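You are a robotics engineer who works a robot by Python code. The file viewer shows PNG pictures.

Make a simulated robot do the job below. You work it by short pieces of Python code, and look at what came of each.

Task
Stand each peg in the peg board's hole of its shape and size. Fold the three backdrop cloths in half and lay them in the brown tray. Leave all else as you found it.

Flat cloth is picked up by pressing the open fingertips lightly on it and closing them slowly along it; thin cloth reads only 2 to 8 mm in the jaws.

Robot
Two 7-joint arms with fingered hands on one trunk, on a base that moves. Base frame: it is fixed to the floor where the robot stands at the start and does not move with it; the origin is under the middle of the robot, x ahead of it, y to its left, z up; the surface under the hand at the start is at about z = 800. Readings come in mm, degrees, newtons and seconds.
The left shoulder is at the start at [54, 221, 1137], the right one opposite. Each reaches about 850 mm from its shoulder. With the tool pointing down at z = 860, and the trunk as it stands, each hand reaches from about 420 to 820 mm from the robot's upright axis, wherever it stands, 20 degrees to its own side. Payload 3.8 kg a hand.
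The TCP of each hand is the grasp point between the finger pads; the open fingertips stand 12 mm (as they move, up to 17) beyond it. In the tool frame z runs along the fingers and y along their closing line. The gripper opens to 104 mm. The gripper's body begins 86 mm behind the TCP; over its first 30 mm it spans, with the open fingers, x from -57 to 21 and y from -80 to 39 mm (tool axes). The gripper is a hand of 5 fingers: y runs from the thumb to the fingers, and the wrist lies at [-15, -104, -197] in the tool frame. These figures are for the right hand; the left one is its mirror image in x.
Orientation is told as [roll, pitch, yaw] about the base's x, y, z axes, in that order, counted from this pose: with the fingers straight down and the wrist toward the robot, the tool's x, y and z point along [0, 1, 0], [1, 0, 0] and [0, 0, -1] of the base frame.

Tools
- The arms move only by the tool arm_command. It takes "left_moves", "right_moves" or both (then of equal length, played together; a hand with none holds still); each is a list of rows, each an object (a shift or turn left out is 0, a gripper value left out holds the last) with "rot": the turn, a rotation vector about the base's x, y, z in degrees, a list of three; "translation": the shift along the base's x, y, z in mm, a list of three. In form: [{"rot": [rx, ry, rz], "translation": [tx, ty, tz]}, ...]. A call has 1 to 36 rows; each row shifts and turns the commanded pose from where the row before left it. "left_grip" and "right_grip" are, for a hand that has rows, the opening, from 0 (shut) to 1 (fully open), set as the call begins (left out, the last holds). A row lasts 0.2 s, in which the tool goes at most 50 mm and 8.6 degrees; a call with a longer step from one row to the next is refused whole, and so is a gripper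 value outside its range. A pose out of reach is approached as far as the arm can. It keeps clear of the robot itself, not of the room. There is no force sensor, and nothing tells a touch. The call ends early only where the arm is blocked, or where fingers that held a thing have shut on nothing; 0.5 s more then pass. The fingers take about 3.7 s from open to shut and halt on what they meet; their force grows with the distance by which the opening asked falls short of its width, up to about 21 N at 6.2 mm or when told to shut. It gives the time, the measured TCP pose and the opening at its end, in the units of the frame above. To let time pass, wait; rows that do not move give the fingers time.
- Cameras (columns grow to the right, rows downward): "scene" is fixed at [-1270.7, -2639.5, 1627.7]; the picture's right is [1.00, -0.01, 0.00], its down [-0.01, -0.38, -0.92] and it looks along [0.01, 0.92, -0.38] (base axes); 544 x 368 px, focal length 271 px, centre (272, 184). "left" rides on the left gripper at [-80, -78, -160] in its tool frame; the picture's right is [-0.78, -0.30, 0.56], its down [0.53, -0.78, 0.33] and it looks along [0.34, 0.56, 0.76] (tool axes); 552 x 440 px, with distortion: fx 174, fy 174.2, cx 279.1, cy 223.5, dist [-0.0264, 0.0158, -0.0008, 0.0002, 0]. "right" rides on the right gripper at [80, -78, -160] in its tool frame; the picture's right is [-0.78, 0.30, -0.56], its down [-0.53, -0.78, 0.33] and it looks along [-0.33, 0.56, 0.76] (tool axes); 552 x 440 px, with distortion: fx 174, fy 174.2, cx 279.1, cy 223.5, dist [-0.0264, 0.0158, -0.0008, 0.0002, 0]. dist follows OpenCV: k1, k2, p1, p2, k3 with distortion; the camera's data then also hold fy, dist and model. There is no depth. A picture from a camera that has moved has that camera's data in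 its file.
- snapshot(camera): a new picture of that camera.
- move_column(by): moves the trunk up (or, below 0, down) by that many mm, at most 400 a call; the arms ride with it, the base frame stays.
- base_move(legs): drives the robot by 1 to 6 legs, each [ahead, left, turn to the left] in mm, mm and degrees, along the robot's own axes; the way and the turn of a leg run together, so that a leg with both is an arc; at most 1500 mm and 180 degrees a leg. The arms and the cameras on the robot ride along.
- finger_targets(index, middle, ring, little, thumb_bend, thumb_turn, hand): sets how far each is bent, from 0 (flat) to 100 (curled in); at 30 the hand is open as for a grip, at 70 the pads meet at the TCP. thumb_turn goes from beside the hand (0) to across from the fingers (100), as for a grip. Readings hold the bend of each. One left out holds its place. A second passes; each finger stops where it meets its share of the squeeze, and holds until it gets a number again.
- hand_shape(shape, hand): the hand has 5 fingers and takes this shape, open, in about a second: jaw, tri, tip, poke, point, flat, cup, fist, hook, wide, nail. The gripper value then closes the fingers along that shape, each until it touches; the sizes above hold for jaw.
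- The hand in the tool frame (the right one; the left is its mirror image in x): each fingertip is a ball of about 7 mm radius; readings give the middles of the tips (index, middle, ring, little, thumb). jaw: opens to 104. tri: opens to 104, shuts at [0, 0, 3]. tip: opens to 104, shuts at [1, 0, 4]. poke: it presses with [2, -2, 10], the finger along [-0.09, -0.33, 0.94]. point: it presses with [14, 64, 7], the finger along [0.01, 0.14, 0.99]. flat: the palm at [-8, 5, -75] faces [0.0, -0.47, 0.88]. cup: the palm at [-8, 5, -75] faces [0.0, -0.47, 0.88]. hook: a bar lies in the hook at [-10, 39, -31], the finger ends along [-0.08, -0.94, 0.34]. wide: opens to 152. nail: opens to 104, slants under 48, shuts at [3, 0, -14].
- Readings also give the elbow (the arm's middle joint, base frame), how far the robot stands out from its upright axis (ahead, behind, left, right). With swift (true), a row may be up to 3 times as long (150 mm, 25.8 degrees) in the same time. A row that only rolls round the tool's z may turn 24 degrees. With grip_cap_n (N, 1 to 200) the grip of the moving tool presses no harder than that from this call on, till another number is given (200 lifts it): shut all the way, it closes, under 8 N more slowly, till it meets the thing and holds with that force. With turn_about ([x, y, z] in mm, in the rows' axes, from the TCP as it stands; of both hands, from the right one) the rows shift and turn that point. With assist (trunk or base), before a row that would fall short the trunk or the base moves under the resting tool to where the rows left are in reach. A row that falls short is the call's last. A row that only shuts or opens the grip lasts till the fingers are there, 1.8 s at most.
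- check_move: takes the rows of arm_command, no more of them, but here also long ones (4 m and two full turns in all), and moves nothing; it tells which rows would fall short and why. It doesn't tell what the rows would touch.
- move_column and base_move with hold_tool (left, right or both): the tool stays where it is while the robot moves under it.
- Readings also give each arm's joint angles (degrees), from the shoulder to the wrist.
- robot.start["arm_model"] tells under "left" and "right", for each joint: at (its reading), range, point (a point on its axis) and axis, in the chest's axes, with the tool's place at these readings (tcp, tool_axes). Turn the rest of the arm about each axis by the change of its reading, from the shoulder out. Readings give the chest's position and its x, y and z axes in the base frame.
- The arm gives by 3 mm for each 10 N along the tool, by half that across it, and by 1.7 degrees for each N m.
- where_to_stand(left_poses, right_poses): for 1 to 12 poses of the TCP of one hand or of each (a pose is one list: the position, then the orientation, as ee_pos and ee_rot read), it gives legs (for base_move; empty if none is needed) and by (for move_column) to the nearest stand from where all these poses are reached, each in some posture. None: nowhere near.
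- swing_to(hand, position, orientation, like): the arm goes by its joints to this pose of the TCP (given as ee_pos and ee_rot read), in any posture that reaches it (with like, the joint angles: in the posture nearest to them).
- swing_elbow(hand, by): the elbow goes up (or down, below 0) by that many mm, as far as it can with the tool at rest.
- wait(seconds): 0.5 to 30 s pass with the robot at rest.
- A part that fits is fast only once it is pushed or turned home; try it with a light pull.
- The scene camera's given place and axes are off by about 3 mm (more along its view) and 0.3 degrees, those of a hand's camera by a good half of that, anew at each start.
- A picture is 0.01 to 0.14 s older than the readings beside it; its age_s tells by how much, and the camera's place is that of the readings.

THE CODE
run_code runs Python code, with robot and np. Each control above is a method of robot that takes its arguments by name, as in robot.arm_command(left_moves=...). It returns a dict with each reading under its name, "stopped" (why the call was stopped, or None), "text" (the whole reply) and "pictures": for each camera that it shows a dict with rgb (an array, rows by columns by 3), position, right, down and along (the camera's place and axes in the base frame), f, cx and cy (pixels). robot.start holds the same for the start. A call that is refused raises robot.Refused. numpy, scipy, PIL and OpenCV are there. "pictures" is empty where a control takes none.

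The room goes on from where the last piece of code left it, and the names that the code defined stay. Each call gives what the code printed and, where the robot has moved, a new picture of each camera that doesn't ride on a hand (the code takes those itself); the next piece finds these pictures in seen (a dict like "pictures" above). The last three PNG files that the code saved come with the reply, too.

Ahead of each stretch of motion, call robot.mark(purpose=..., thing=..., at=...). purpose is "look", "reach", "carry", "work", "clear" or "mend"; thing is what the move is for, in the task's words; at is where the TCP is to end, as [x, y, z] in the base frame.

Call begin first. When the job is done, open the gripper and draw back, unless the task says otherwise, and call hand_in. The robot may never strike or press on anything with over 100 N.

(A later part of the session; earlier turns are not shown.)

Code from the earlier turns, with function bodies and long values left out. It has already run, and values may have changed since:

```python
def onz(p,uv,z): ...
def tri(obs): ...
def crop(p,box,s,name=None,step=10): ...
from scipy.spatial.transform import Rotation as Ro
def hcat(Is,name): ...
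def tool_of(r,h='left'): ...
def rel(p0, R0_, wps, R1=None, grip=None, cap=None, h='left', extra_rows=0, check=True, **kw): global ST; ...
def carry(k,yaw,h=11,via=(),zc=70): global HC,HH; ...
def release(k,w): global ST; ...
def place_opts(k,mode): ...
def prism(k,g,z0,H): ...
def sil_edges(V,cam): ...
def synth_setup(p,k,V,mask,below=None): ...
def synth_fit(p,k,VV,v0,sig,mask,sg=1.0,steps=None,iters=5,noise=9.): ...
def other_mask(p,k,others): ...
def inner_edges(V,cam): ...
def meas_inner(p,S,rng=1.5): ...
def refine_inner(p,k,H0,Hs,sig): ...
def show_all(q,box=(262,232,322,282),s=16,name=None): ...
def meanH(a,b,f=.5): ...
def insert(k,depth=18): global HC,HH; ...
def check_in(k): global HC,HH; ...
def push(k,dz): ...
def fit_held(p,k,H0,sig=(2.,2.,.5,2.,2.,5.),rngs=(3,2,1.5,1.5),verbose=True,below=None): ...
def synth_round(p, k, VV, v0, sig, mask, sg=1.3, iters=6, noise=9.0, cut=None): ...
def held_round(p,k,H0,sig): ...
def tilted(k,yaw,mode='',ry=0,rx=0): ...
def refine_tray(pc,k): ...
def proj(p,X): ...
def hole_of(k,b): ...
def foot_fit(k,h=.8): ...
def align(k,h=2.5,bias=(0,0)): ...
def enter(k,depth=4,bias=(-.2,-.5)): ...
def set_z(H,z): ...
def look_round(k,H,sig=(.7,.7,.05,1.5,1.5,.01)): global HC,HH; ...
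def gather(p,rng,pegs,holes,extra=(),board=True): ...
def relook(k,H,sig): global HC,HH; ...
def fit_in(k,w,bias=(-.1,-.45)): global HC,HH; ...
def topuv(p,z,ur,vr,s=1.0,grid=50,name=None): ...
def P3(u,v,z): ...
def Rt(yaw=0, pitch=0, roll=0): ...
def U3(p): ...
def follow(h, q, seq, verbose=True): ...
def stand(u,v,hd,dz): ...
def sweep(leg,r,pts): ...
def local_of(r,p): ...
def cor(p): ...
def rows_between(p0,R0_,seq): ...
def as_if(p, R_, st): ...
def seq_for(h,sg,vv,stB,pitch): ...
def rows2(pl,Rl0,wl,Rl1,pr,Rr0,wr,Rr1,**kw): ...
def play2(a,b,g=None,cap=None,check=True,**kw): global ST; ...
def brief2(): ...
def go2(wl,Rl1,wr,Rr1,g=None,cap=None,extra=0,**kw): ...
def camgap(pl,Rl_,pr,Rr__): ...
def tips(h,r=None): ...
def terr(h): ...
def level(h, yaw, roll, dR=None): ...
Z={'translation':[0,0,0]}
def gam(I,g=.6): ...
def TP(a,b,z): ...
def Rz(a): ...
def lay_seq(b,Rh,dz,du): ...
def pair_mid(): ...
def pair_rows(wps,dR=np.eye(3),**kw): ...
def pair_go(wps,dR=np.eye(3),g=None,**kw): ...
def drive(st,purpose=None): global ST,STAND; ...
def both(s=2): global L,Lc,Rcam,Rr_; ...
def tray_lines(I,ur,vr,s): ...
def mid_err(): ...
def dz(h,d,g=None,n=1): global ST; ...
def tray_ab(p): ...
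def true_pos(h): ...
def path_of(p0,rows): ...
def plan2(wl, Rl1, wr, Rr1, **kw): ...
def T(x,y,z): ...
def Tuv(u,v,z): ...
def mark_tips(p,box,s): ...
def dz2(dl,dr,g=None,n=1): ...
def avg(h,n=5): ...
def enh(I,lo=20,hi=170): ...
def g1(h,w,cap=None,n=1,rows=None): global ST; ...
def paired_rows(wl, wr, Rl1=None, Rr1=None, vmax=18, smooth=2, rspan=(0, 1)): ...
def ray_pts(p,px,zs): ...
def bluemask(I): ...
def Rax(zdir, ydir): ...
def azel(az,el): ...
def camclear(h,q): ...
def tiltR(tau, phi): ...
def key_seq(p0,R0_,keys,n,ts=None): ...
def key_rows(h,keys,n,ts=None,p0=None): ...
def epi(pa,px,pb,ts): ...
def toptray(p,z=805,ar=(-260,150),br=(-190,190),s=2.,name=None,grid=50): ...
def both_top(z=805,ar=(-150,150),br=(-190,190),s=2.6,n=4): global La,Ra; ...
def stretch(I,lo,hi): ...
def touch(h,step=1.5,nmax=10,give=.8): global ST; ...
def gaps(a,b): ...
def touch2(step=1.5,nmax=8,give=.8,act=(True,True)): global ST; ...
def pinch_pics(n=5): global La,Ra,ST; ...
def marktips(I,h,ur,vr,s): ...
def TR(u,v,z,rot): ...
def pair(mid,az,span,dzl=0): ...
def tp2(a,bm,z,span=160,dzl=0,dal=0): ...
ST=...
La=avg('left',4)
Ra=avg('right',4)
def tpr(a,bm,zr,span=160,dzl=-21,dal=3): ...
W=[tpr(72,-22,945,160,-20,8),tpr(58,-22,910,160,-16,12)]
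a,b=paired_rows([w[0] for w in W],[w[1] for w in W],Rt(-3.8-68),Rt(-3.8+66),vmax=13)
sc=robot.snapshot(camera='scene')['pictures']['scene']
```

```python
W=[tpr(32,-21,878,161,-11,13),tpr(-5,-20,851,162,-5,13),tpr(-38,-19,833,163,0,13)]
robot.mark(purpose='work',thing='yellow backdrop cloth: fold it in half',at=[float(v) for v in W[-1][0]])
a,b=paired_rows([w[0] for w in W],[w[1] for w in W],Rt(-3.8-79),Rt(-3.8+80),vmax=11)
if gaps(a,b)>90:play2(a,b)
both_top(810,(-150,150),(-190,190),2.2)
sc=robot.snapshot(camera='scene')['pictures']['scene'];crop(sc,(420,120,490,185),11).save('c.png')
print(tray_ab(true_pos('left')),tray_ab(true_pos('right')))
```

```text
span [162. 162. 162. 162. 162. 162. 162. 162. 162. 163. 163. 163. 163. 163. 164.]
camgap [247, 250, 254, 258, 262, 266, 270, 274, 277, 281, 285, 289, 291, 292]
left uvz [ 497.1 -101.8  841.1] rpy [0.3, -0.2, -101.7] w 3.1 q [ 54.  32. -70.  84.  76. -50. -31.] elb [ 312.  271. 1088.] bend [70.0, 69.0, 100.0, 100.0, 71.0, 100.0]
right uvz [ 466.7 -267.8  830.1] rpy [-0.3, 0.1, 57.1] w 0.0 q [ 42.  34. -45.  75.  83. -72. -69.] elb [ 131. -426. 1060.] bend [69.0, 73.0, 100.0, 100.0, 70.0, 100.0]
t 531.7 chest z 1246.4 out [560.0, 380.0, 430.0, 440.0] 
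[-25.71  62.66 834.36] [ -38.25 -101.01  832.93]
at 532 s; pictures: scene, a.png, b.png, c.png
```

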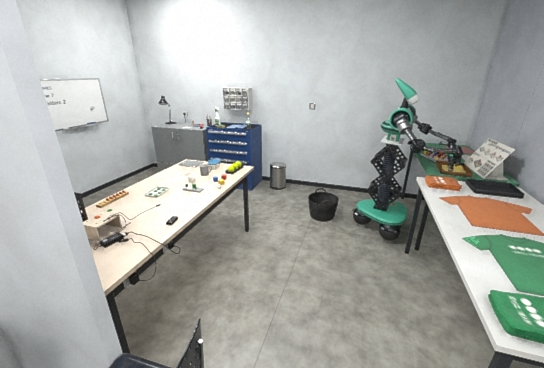

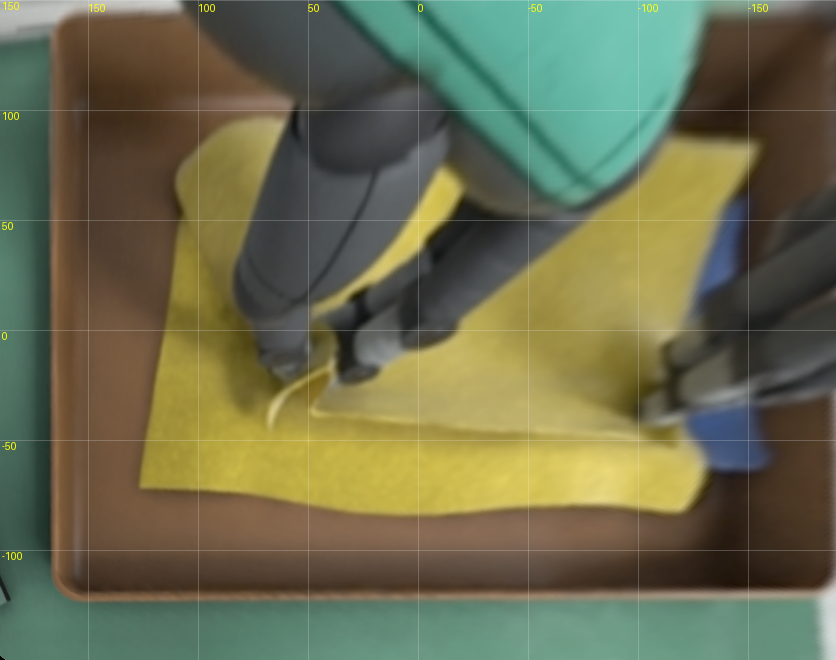

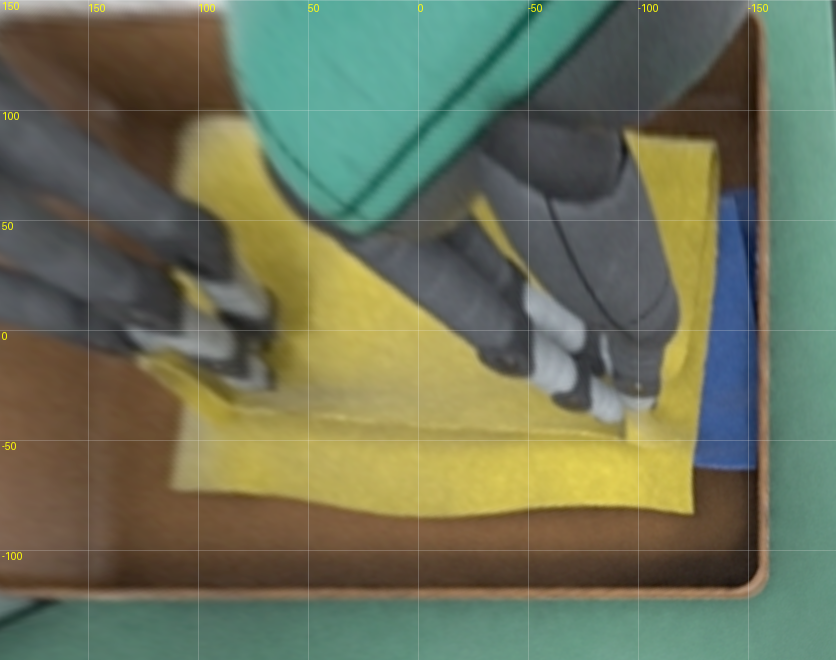

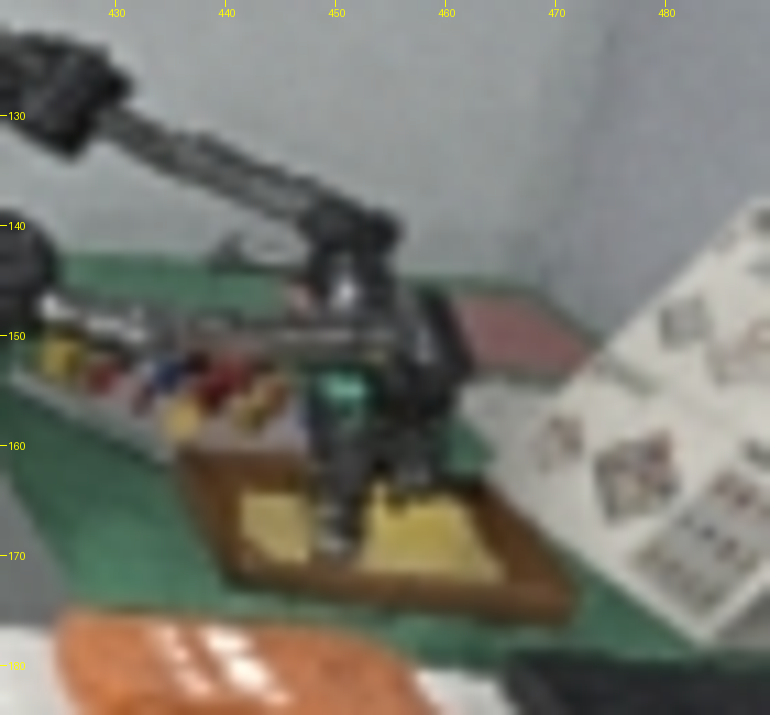

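```python
W=[(TP(-48,66,830),TP(-59,-101,828)),(TP(-55,66,822),TP(-65,-101,821))]
a,b=paired_rows([w[0] for w in W],[w[1] for w in W],Rt(-3.8-82),Rt(-3.8+83),vmax=8)
if gaps(a,b)>90:play2(a,b)
both_top(810,(-150,150),(-190,190),2.2)
hcat([gam(crop(La,(240,205,340,305),6),.65),gam(crop(Ra,(220,205,320,305),6),.65)],'c.png')
print(tray_ab(true_pos('left')),tray_ab(true_pos('right')))
```

```text
span [164. 164. 165. 166. 167. 167. 167. 167.]
camgap [293, 296, 299, 301, 304, 305, 305]
left uvz [467.2 -96.9 828.7] rpy [-0.2, 0.0, -104.3] w 3.1 q [ 52.  34. -71.  89.  75. -50. -31.] elb [ 302.  284. 1082.] bend [70.0, 69.0, 100.0, 100.0, 71.0, 100.0]
right uvz [ 440.4 -265.9  818.3] rpy [0.2, -0.2, 60.5] w 0.0 q [ 38.  36. -45.  79.  84. -72. -71.] elb [ 115. -433. 1055.] bend [68.0, 73.0, 100.0, 100.0, 70.0, 100.0]
t 533.4 chest z 1246.4 out [540.0, 380.0, 440.0, 450.0] 
[-56.01  65.57 822.43] [ -64.59 -100.95  821.11]
at 534 s; pictures: scene, a.png, b.png, c.png
```

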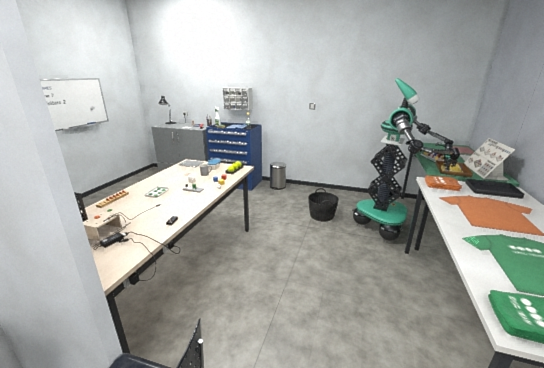

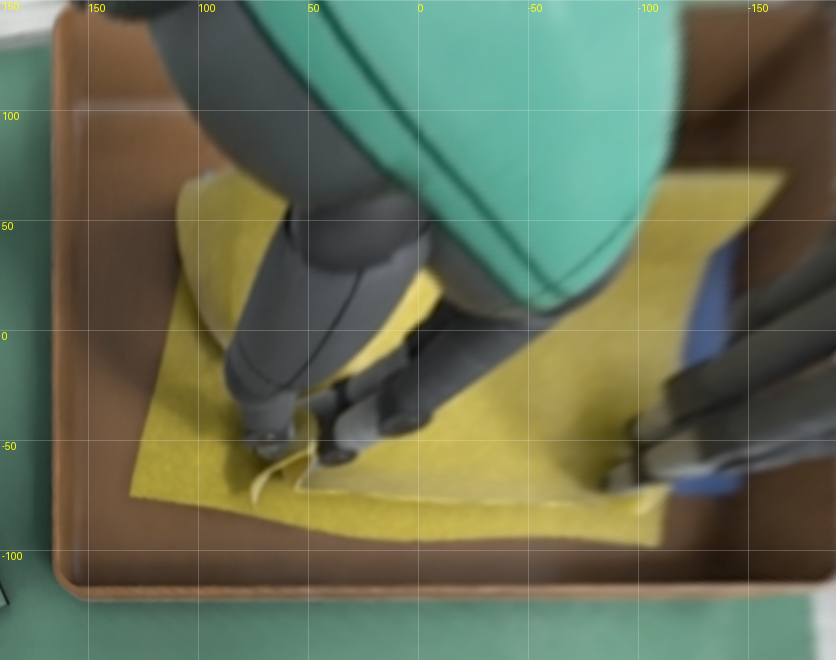

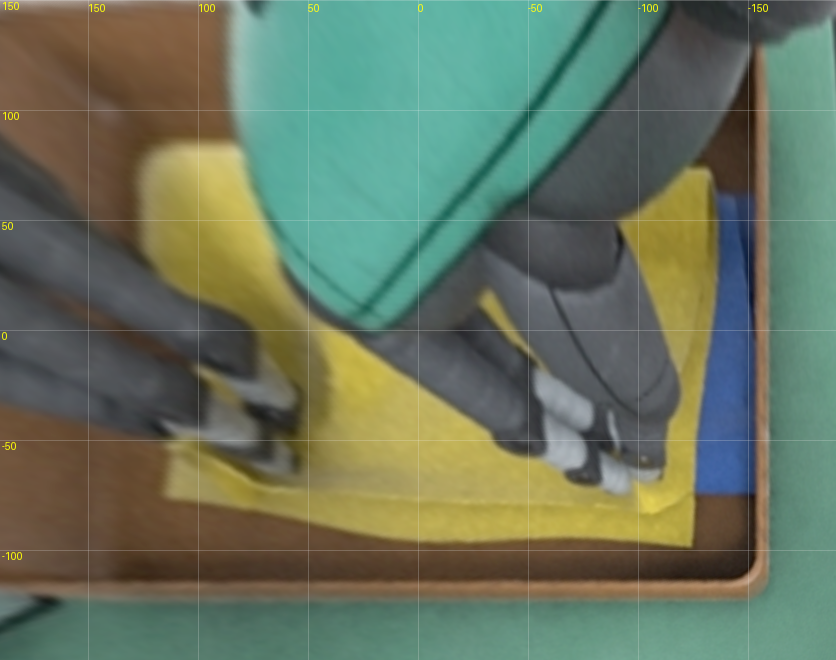

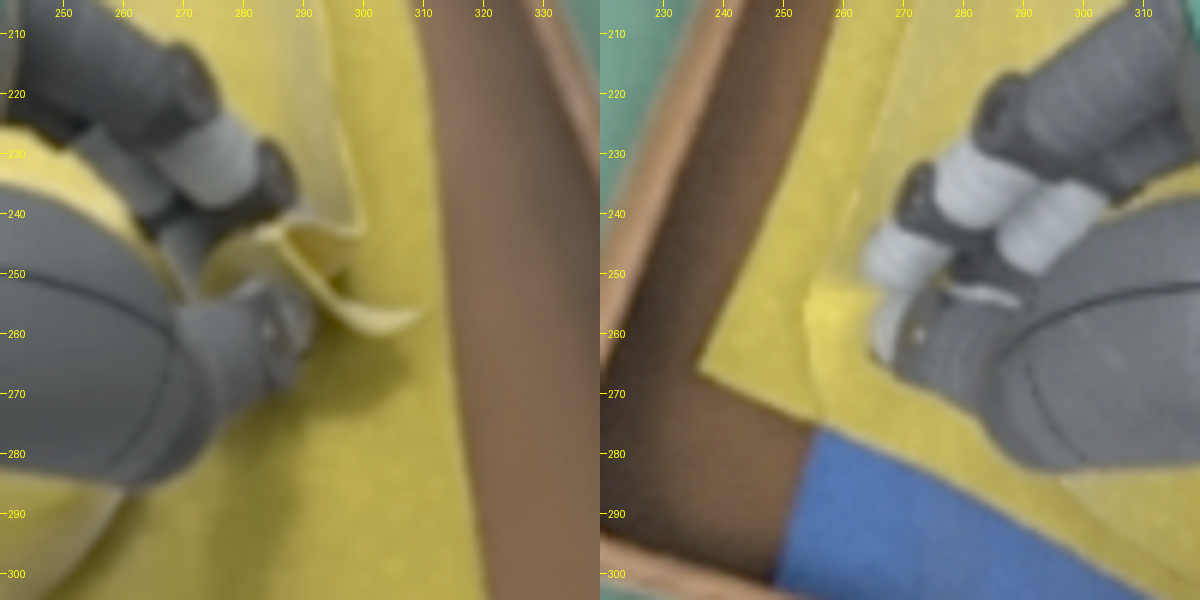

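```python
La=avg('left',8);Ra=avg('right',8)
def enh(I,lo=(90,80,20),hi=(215,205,140)):return stretch(I,np.array(lo),np.array(hi))
enh(crop(Ra,(228,228,300,300),12),(40,40,20),(200,190,140)).save('a.png')
c=proj(La,true_pos('right')).astype(int);enh(crop(La,(c[0]-30,c[1]-25,c[0]+30,c[1]+25),14),(40,40,20),(200,190,140)).save('b.png')
c=proj(Ra,true_pos('left')).astype(int);enh(crop(Ra,(c[0]-30,c[1]-25,c[0]+30,c[1]+25),14),(40,40,20),(200,190,140)).save('c.png')
print(ST['right_fingertips'],ST['left_fingertips'])
```

```text
[[8.7, 7.3, 4.7], [-7.9, -2.2, 2.5], [-24.6, -3.6, -64.8], [-36.8, -6.0, -69.8], [1.8, -4.7, 2.8]] [[-7.6, 6.7, 4.1], [8.6, 8.7, 3.4], [26.4, -5.8, -65.0], [36.3, -5.8, -71.0], [0.2, -4.0, 1.2]]
at 534 s; pictures: a.png, b.png, c.png
```

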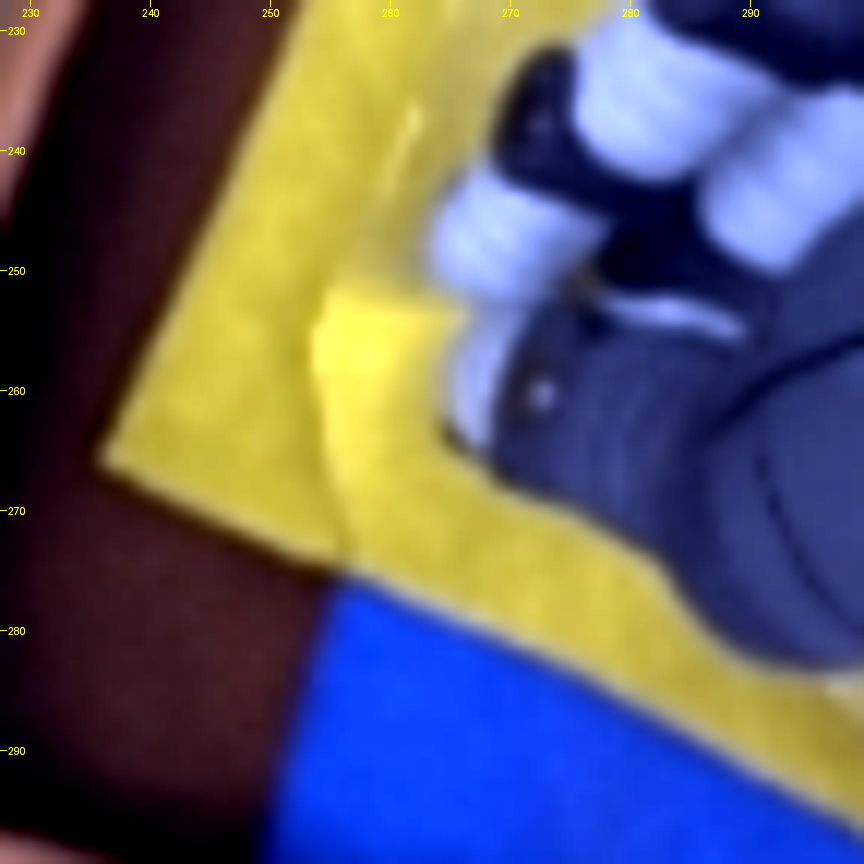

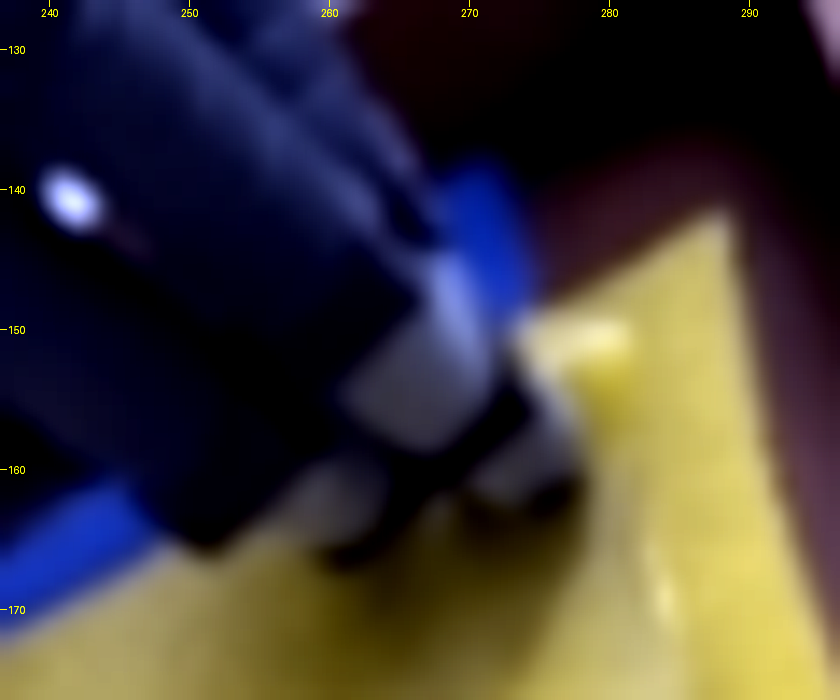

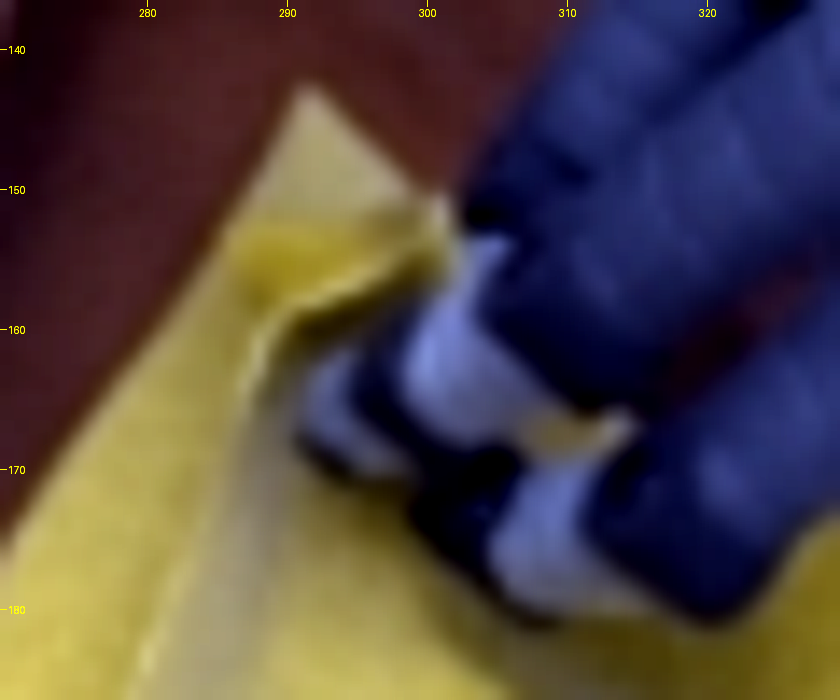

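```python
W=[(TP(-57,66,831),TP(-66,-101,834)),(TP(-68,66,831),TP(-83,-101,834)),(TP(-67,66,822),TP(-81,-101,823))]
a,b=paired_rows([w[0] for w in W],[w[1] for w in W],None,None,vmax=7,smooth=1)
play2(a,b)
both_top(810,(-150,150),(-190,190),2.2)
hcat([enh(crop(La,(250,215,330,295),7),(40,40,20),(200,190,140)),enh(crop(Ra,(228,215,308,295),7),(40,40,20),(200,190,140))],'c.png')
print(tray_ab(true_pos('left')),tray_ab(true_pos('right')))
```

```text
span [167. 167. 167. 167. 167. 168. 168. 168. 168.]
left uvz [456.4 -95.8 828.7] rpy [-0.2, 0.0, -104.4] w 3.1 q [ 51.  36. -71.  91.  74. -50. -29.] elb [ 299.  289. 1081.] bend [70.0, 69.0, 100.0, 100.0, 71.0, 100.0]
right uvz [ 423.7 -264.   820.8] rpy [0.2, -0.2, 60.5] w 0.0 q [ 36.  39. -44.  84.  84. -72. -69.] elb [ 100. -441. 1055.] bend [68.0, 73.0, 100.0, 100.0, 70.0, 100.0]
t 535.3 chest z 1246.4 out [520.0, 380.0, 440.0, 470.0] 
[-66.9   65.94 822.59] [ -81.48 -100.18  823.6 ]
at 535 s; pictures: scene, a.png, b.png, c.png
```

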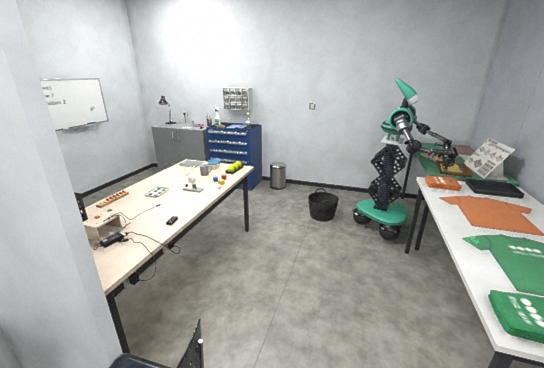

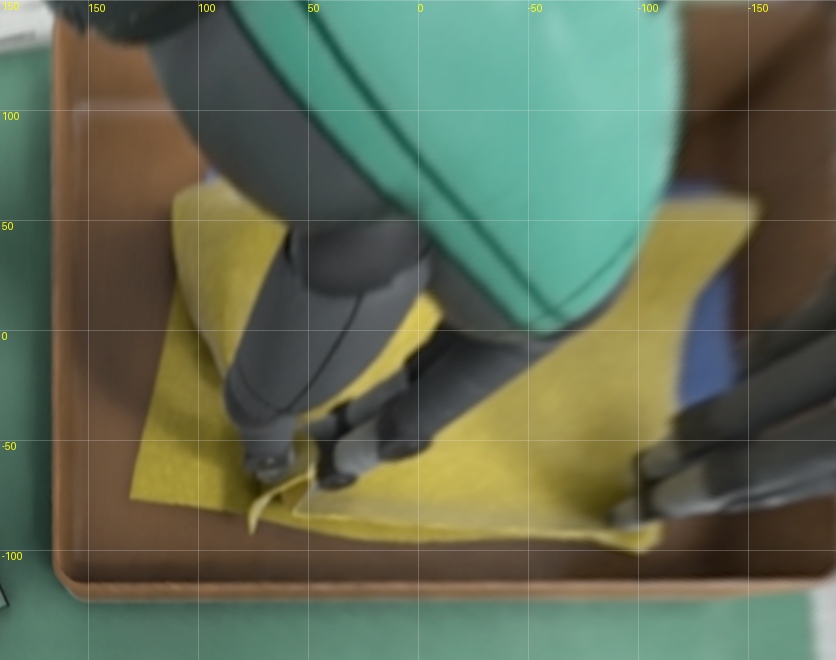

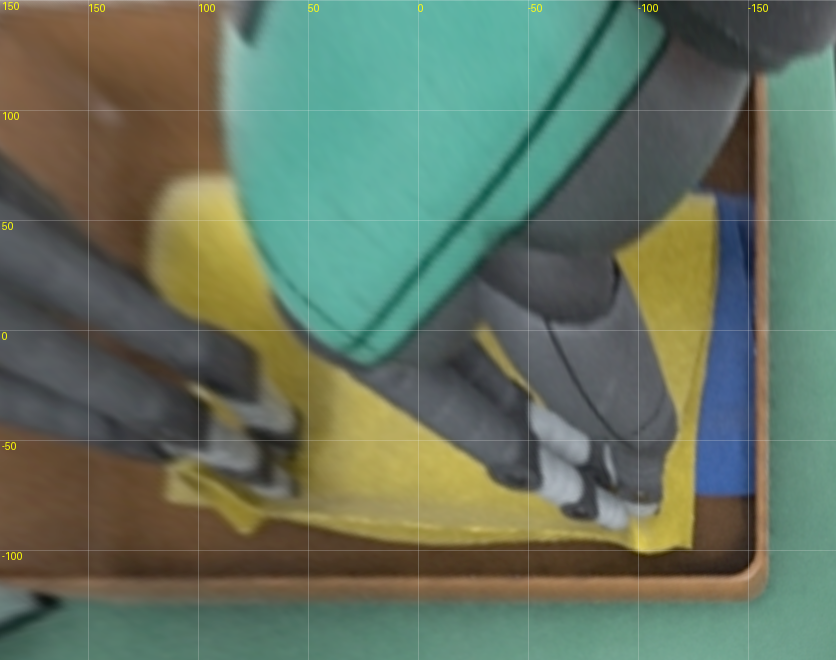

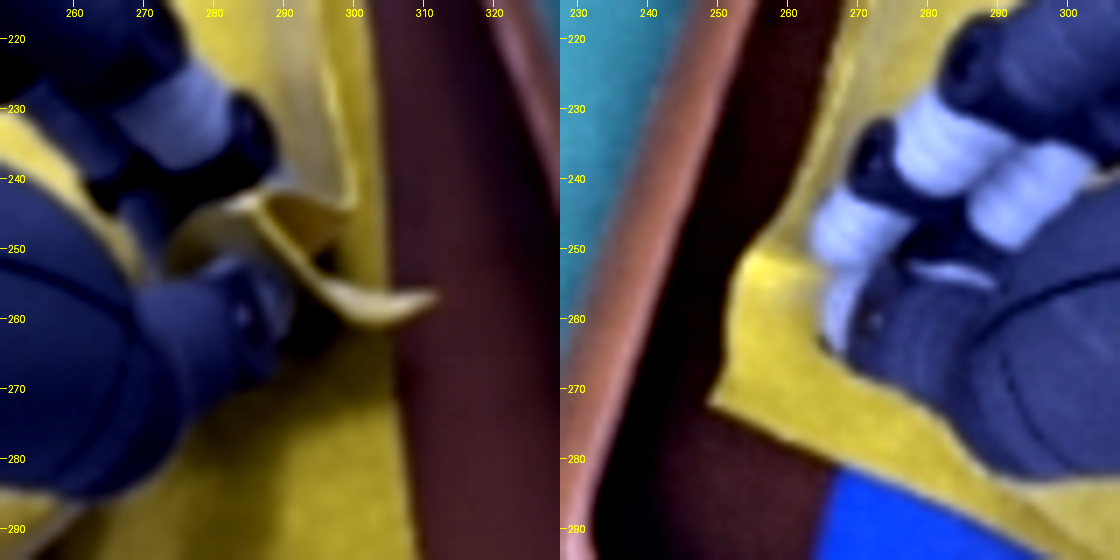

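```python
def TA(da,db,dz,rot=None):
    d=TP(da,db,0)-TP(0,0,0);t=T(d[0],d[1],dz)
    if rot is not None:t['rot']=[float(x) for x in rot]
    return t
robot.mark(purpose='work',thing='yellow backdrop cloth: smooth its corner',at=[float(v) for v in TP(-55,86,823)])
pl,Rl0=tool_of(ST,'left');Rl1=Rt(-3.8-86,3,0);rv=Ro.from_matrix(Rl1@Rl0.T).as_rotvec(degrees=True)
play2([TA(0,-4,-1.5,rv/2),TA(0,-4,-2,rv/2)],[T(0,0,-2),T(0,0,-2)],check=False)
touch2(step=1.2,nmax=5,give=.9)
both_top(810,(-150,50),(-190,190),2.6)
hcat([enh(crop(La,(250,215,330,295),7),(40,40,20),(200,190,140)),enh(crop(Ra,(228,215,308,295),7),(40,40,20),(200,190,140))],'c.png')
print(tray_ab(true_pos('left')),tray_ab(true_pos('right')))
```

```text
left uvz [ 456.4 -102.5  825.3] rpy [-0.1, -3.1, -108.4] w 3.1 q [ 50.  34. -70.  89.  79. -48. -38.] elb [ 297.  285. 1076.] bend [70.0, 70.0, 100.0, 100.0, 71.0, 100.0]
right uvz [ 423.8 -264.5  816.9] rpy [0.2, -0.2, 60.5] w 0.0 q [ 36.  39. -45.  83.  84. -71. -70.] elb [ 100. -440. 1054.] bend [68.0, 73.0, 100.0, 100.0, 70.0, 100.0]
t 536.3 chest z 1246.4 out [520.0, 380.0, 440.0, 460.0] 
[824.1 816.4] [0.  0.7]
[823.  815.5] [0.1 1. ]
[822.2 815.5] [0.5 1. ]
[821.8 815.5] [1.3 1. ]
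[-67.42  58.54 815.76] [ -81.99 -100.4   818.3 ]
at 538 s; pictures: scene, a.png, b.png, c.png
```

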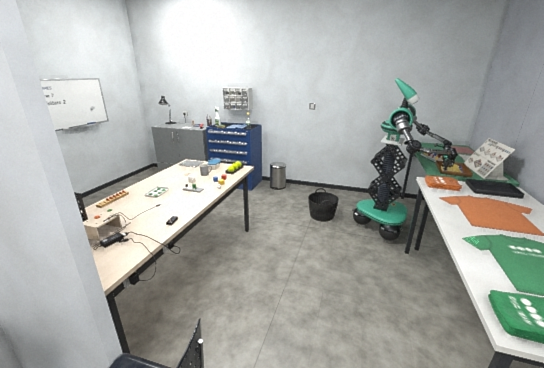

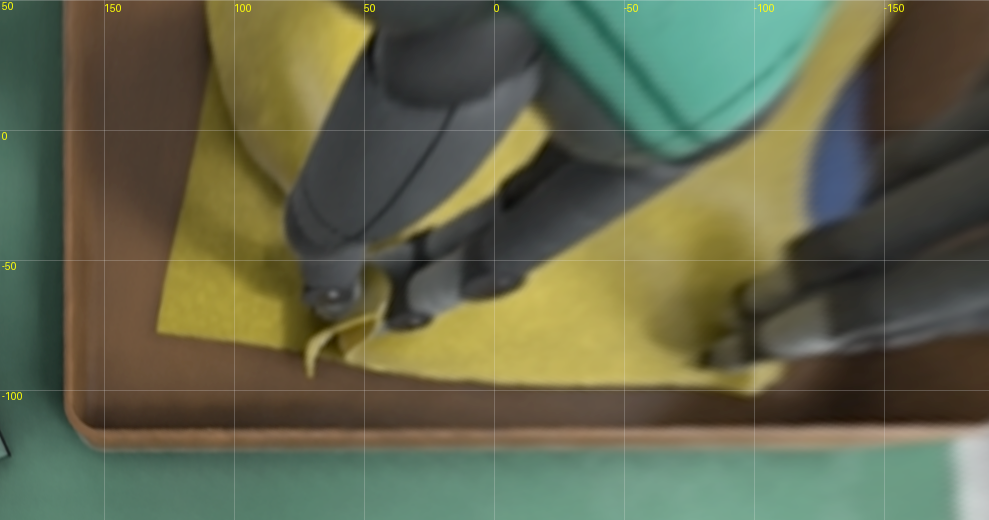

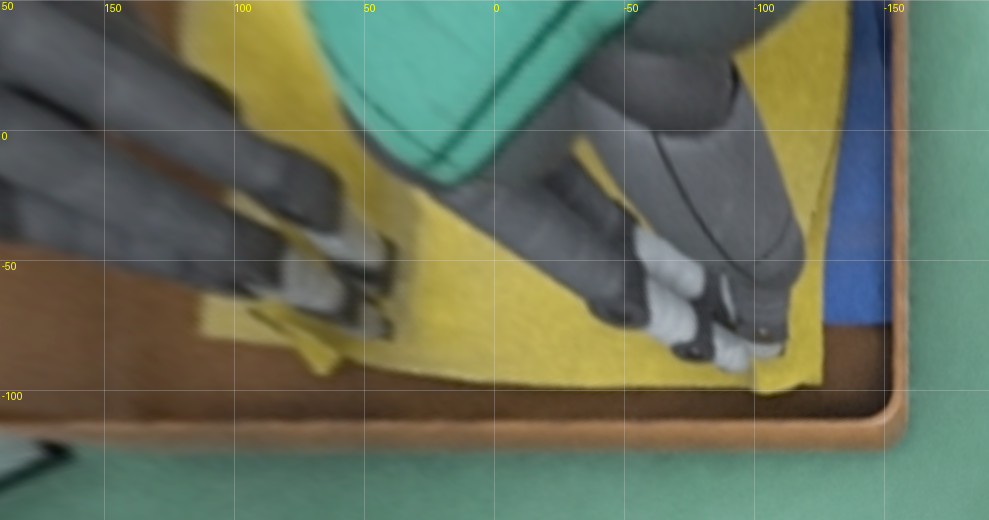

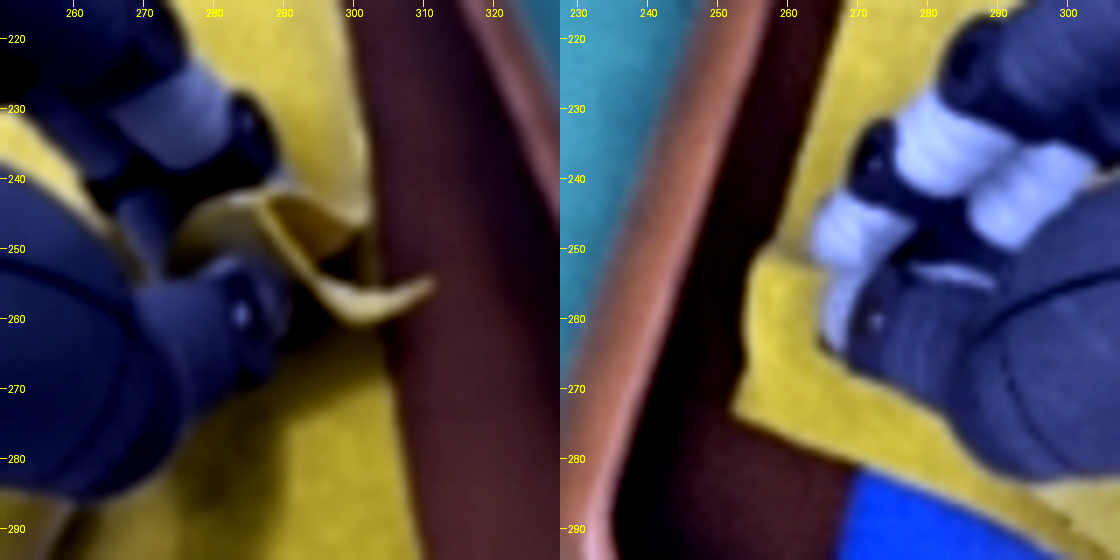

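```python
g1('left',None,rows=[TA(0,5,7),TA(1,3,4)])
g1('left',54,cap=10,rows=[TA(0.5,3,0),TA(1,4,0),TA(1,4,0),TA(1,4,0),TA(1,4,0),TA(1,4,0),TA(.5,3,0),Z])
both_top(810,(-150,50),(-190,190),2.6)
c=proj(Ra,true_pos('left')).astype(int)
hcat([enh(crop(La,(250,215,340,305),7),(40,40,20),(200,190,140)),enh(crop(Ra,(c[0]-30,c[1]-25,c[0]+30,c[1]+35),10),(40,40,20),(200,190,140))],'c.png')
print(tray_ab(true_pos('left')),tray_ab(true_pos('right')))
```

```text
left dz 9.3 w 3.1 [70.0, 70.0, 100.0, 100.0, 71.0, 100.0] [[-7.6, 6.7, 4.1], [7.9, 8.7, 2.8], [0.2, -4.0, 1.2]] None 538.9
left dz 0.0 w 53.0 [49.0, 49.0, 95.0, 96.0, 50.0, 100.0] [[-9.2, 34.0, 4.1], [7.9, 33.9, 3.1], [0.3, -34.8, 3.3]] None 540.8
[-59.64  92.85 824.91] [ -81.73 -100.5   818.2 ]
at 541 s; pictures: scene, a.png, b.png, c.png
```

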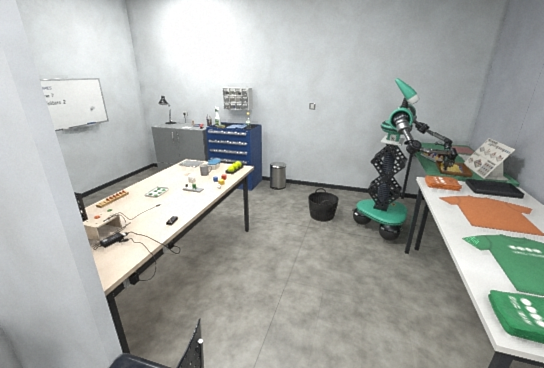

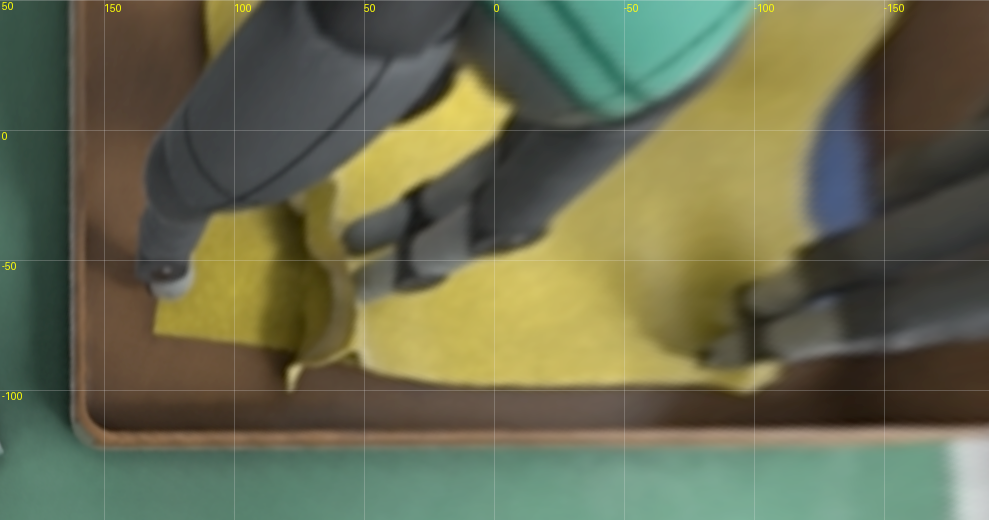

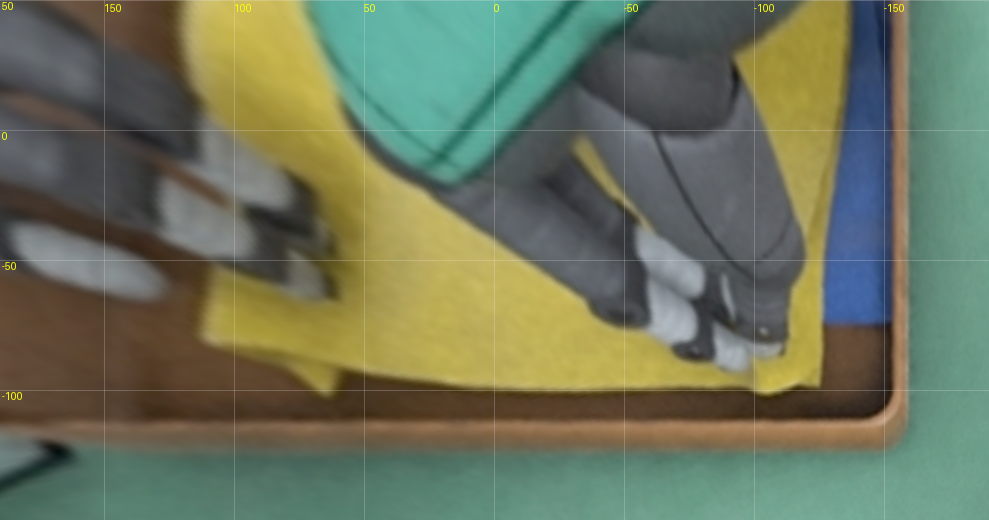

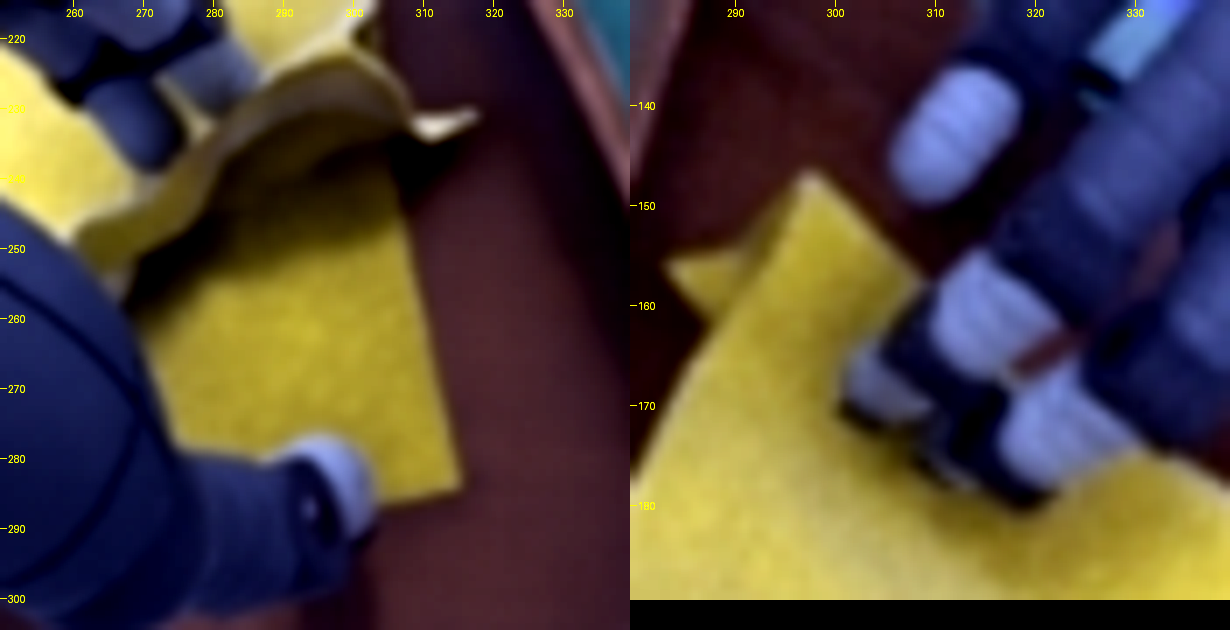

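```python
La=avg('left',10);Ra=avg('right',8)
for n,a_,b_ in [('crest',(299,221.5),(297.3,147)),('tip',(317.5,230.5),(283,156)),('knee',(310.5,233),(290,154.5))]:
    X,e=tri([(La,np.array(a_,float)),(Ra,np.array(b_,float))]);print(n,tray_ab(X).round(1),e)
gam(crop(La,(245,205,335,295),11),.55).save('a.png')
for t in tips('left')+terr('left')[:3]:print(tray_ab(t).round(1),proj(La,t).round(1))
print(tray_ab(La['position']),tray_ab(Ra['position']))
for z in(805,815,825):print(z,[tray_ab(onz(La,np.array(q,float),z)).round() for q in[(296,228),(285,235),(278,245),(268,254),(315,284)]])
```

```text
crest [-92.3  71.8 833.6] [array([ 0.9, -0.2]), array([0.6, 0.3])]
tip [-99.1  74.4 802.8] [array([ 0.3, -0.1]), array([0.2, 0.1])]
knee [-91.9  77.5 811. ] [array([-0.2,  0.1]), array([-0.1, -0.1])]
[-66.3  58.1 822.7] [282.7 226.1]
[-49.3  59.5 823.6] [271.3 233.2]
[-61.9 127.3 819.7] [296.2 284.8]
[-140.29  173.48  981.08] [-169.49 -171.4   979.3 ]
805 [array([-75.,  58., 805.]), array([-58.,  59., 805.]), array([-44.,  68., 805.]), array([-27.,  73., 805.]), array([-76., 130., 805.])]
815 [array([-79.,  65., 815.]), array([-62.,  66., 815.]), array([-50.,  74., 815.]), array([-33.,  78., 815.]), array([-79., 132., 815.])]
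825 [array([-83.,  71., 825.]), array([-67.,  72., 825.]), array([-55.,  80., 825.]), array([-40.,  84., 825.]), array([-83., 135., 825.])]
at 541 s; pictures: a.png
```

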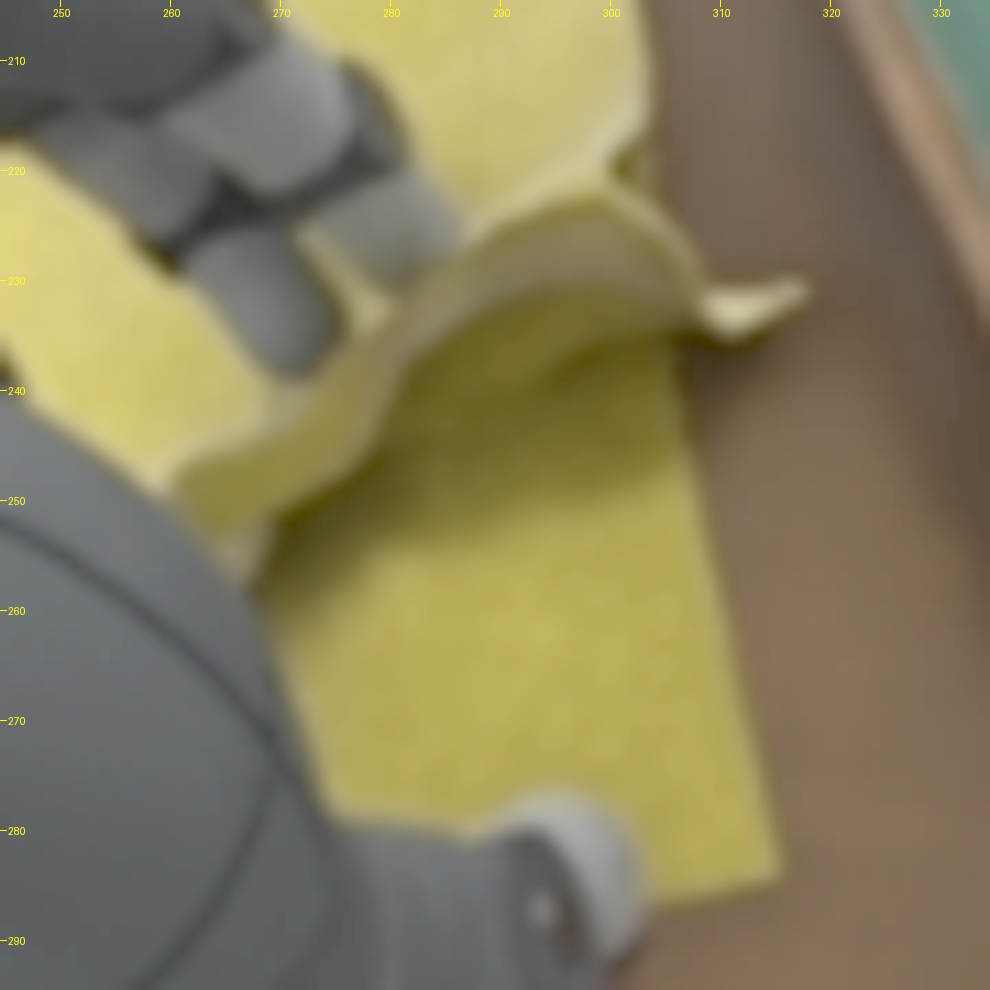

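```python
p0=true_pos('left');R0_=tool_of(ST,'left')[1];Rl1=Rt(-3.8-86,7,0)
robot.mark(purpose='work',thing='yellow backdrop cloth: smooth its corner',at=[float(v) for v in TP(-70,30,826)])
print(camgap(TP(-70,30,820),Rl1,*tool_of(ST,'right')))
rel(p0,R0_,[TP(-66,72,832),TP(-70,44,830),TP(-70,30,821)],Rl1,grip=26,cap=10,h='left',vmax=8,rspan=(0,.5),blend=8)
La=avg('left',6);Ra=avg('right',6)
gam(crop(La,(245,205,335,295),9),.55).save('a.png')
c=proj(Ra,true_pos('left')).astype(int);gam(crop(Ra,(c[0]-35,c[1]-35,c[0]+35,c[1]+35),10),.6).save('b.png')
for t in tips('left')+terr('left')[:3]:print(tray_ab(t).round(1))
```

```text
294.4214571989326
t 543.3 left [385.1, -269.1, 827.2] [0.2, -6.8, -108.8] w 27.7 q [49.2, 31.8, -70.2, 87.2, 80.2, -45.3, -39.5] elb [369.1, 163.1, 1070.0] chest z 1246.2  
[-76.7   8.8 818.7]
[-59.7  10.4 820.2]
[-72.   51.6 815.7]
at 543 s; pictures: scene, a.png, b.png
```

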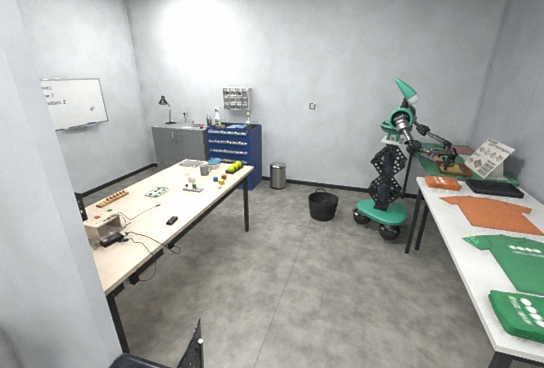

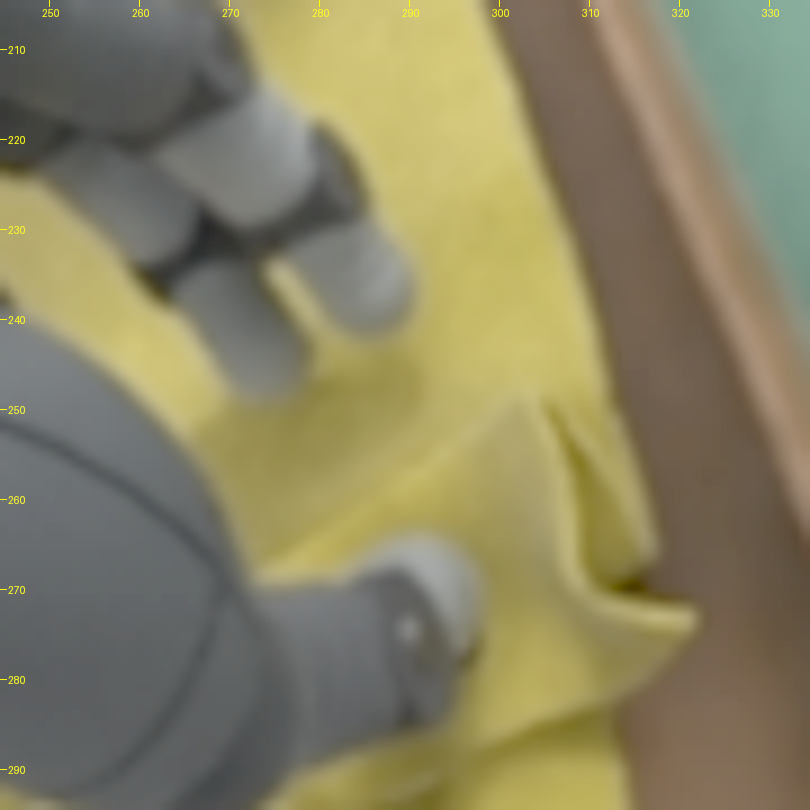

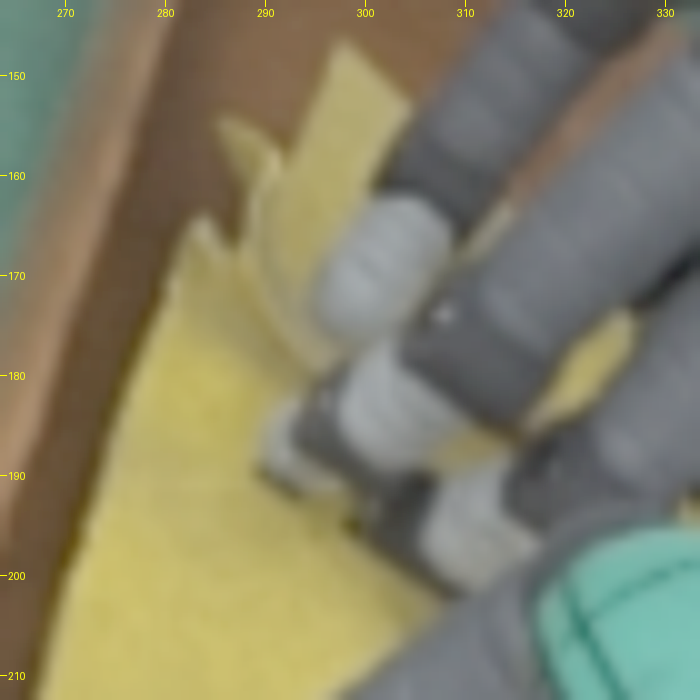

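```python
g1('left',None,rows=[T(0,0,-2)])
touch('left',step=1.0,nmax=4,give=.5)
g1('left',None,rows=[TA(.8,4,0)]+[TA(1.4,7,0)]*6+[TA(.8,4,0)])
both_top(808,(-150,100),(-190,190),2.4)
gam(crop(La,(245,205,335,295),9),.55).save('c.png')
for t in tips('left')+terr('left')[:3]:print(tray_ab(t).round(1))
```

```text
left dz -1.5 w 27.7 [60.0, 60.0, 95.0, 96.0, 59.0, 100.0] [[-8.1, 20.2, 4.9], [9.0, 19.9, 3.4], [-0.6, -22.3, 2.9]] None 543.8
824.7 0.0 | 824.9 1.2 | 
left dz -1.0 w 26.1 [60.0, 60.0, 95.0, 96.0, 61.0, 100.0] [[-8.1, 20.2, 4.9], [9.0, 19.9, 3.4], [-0.1, -21.3, 2.8]] None 546.9
[-66.9  58.7 815.3]
[-49.8  60.2 816.8]
[-61.6 100.5 812.5]
at 547 s; pictures: scene, a.png, b.png, c.png
```

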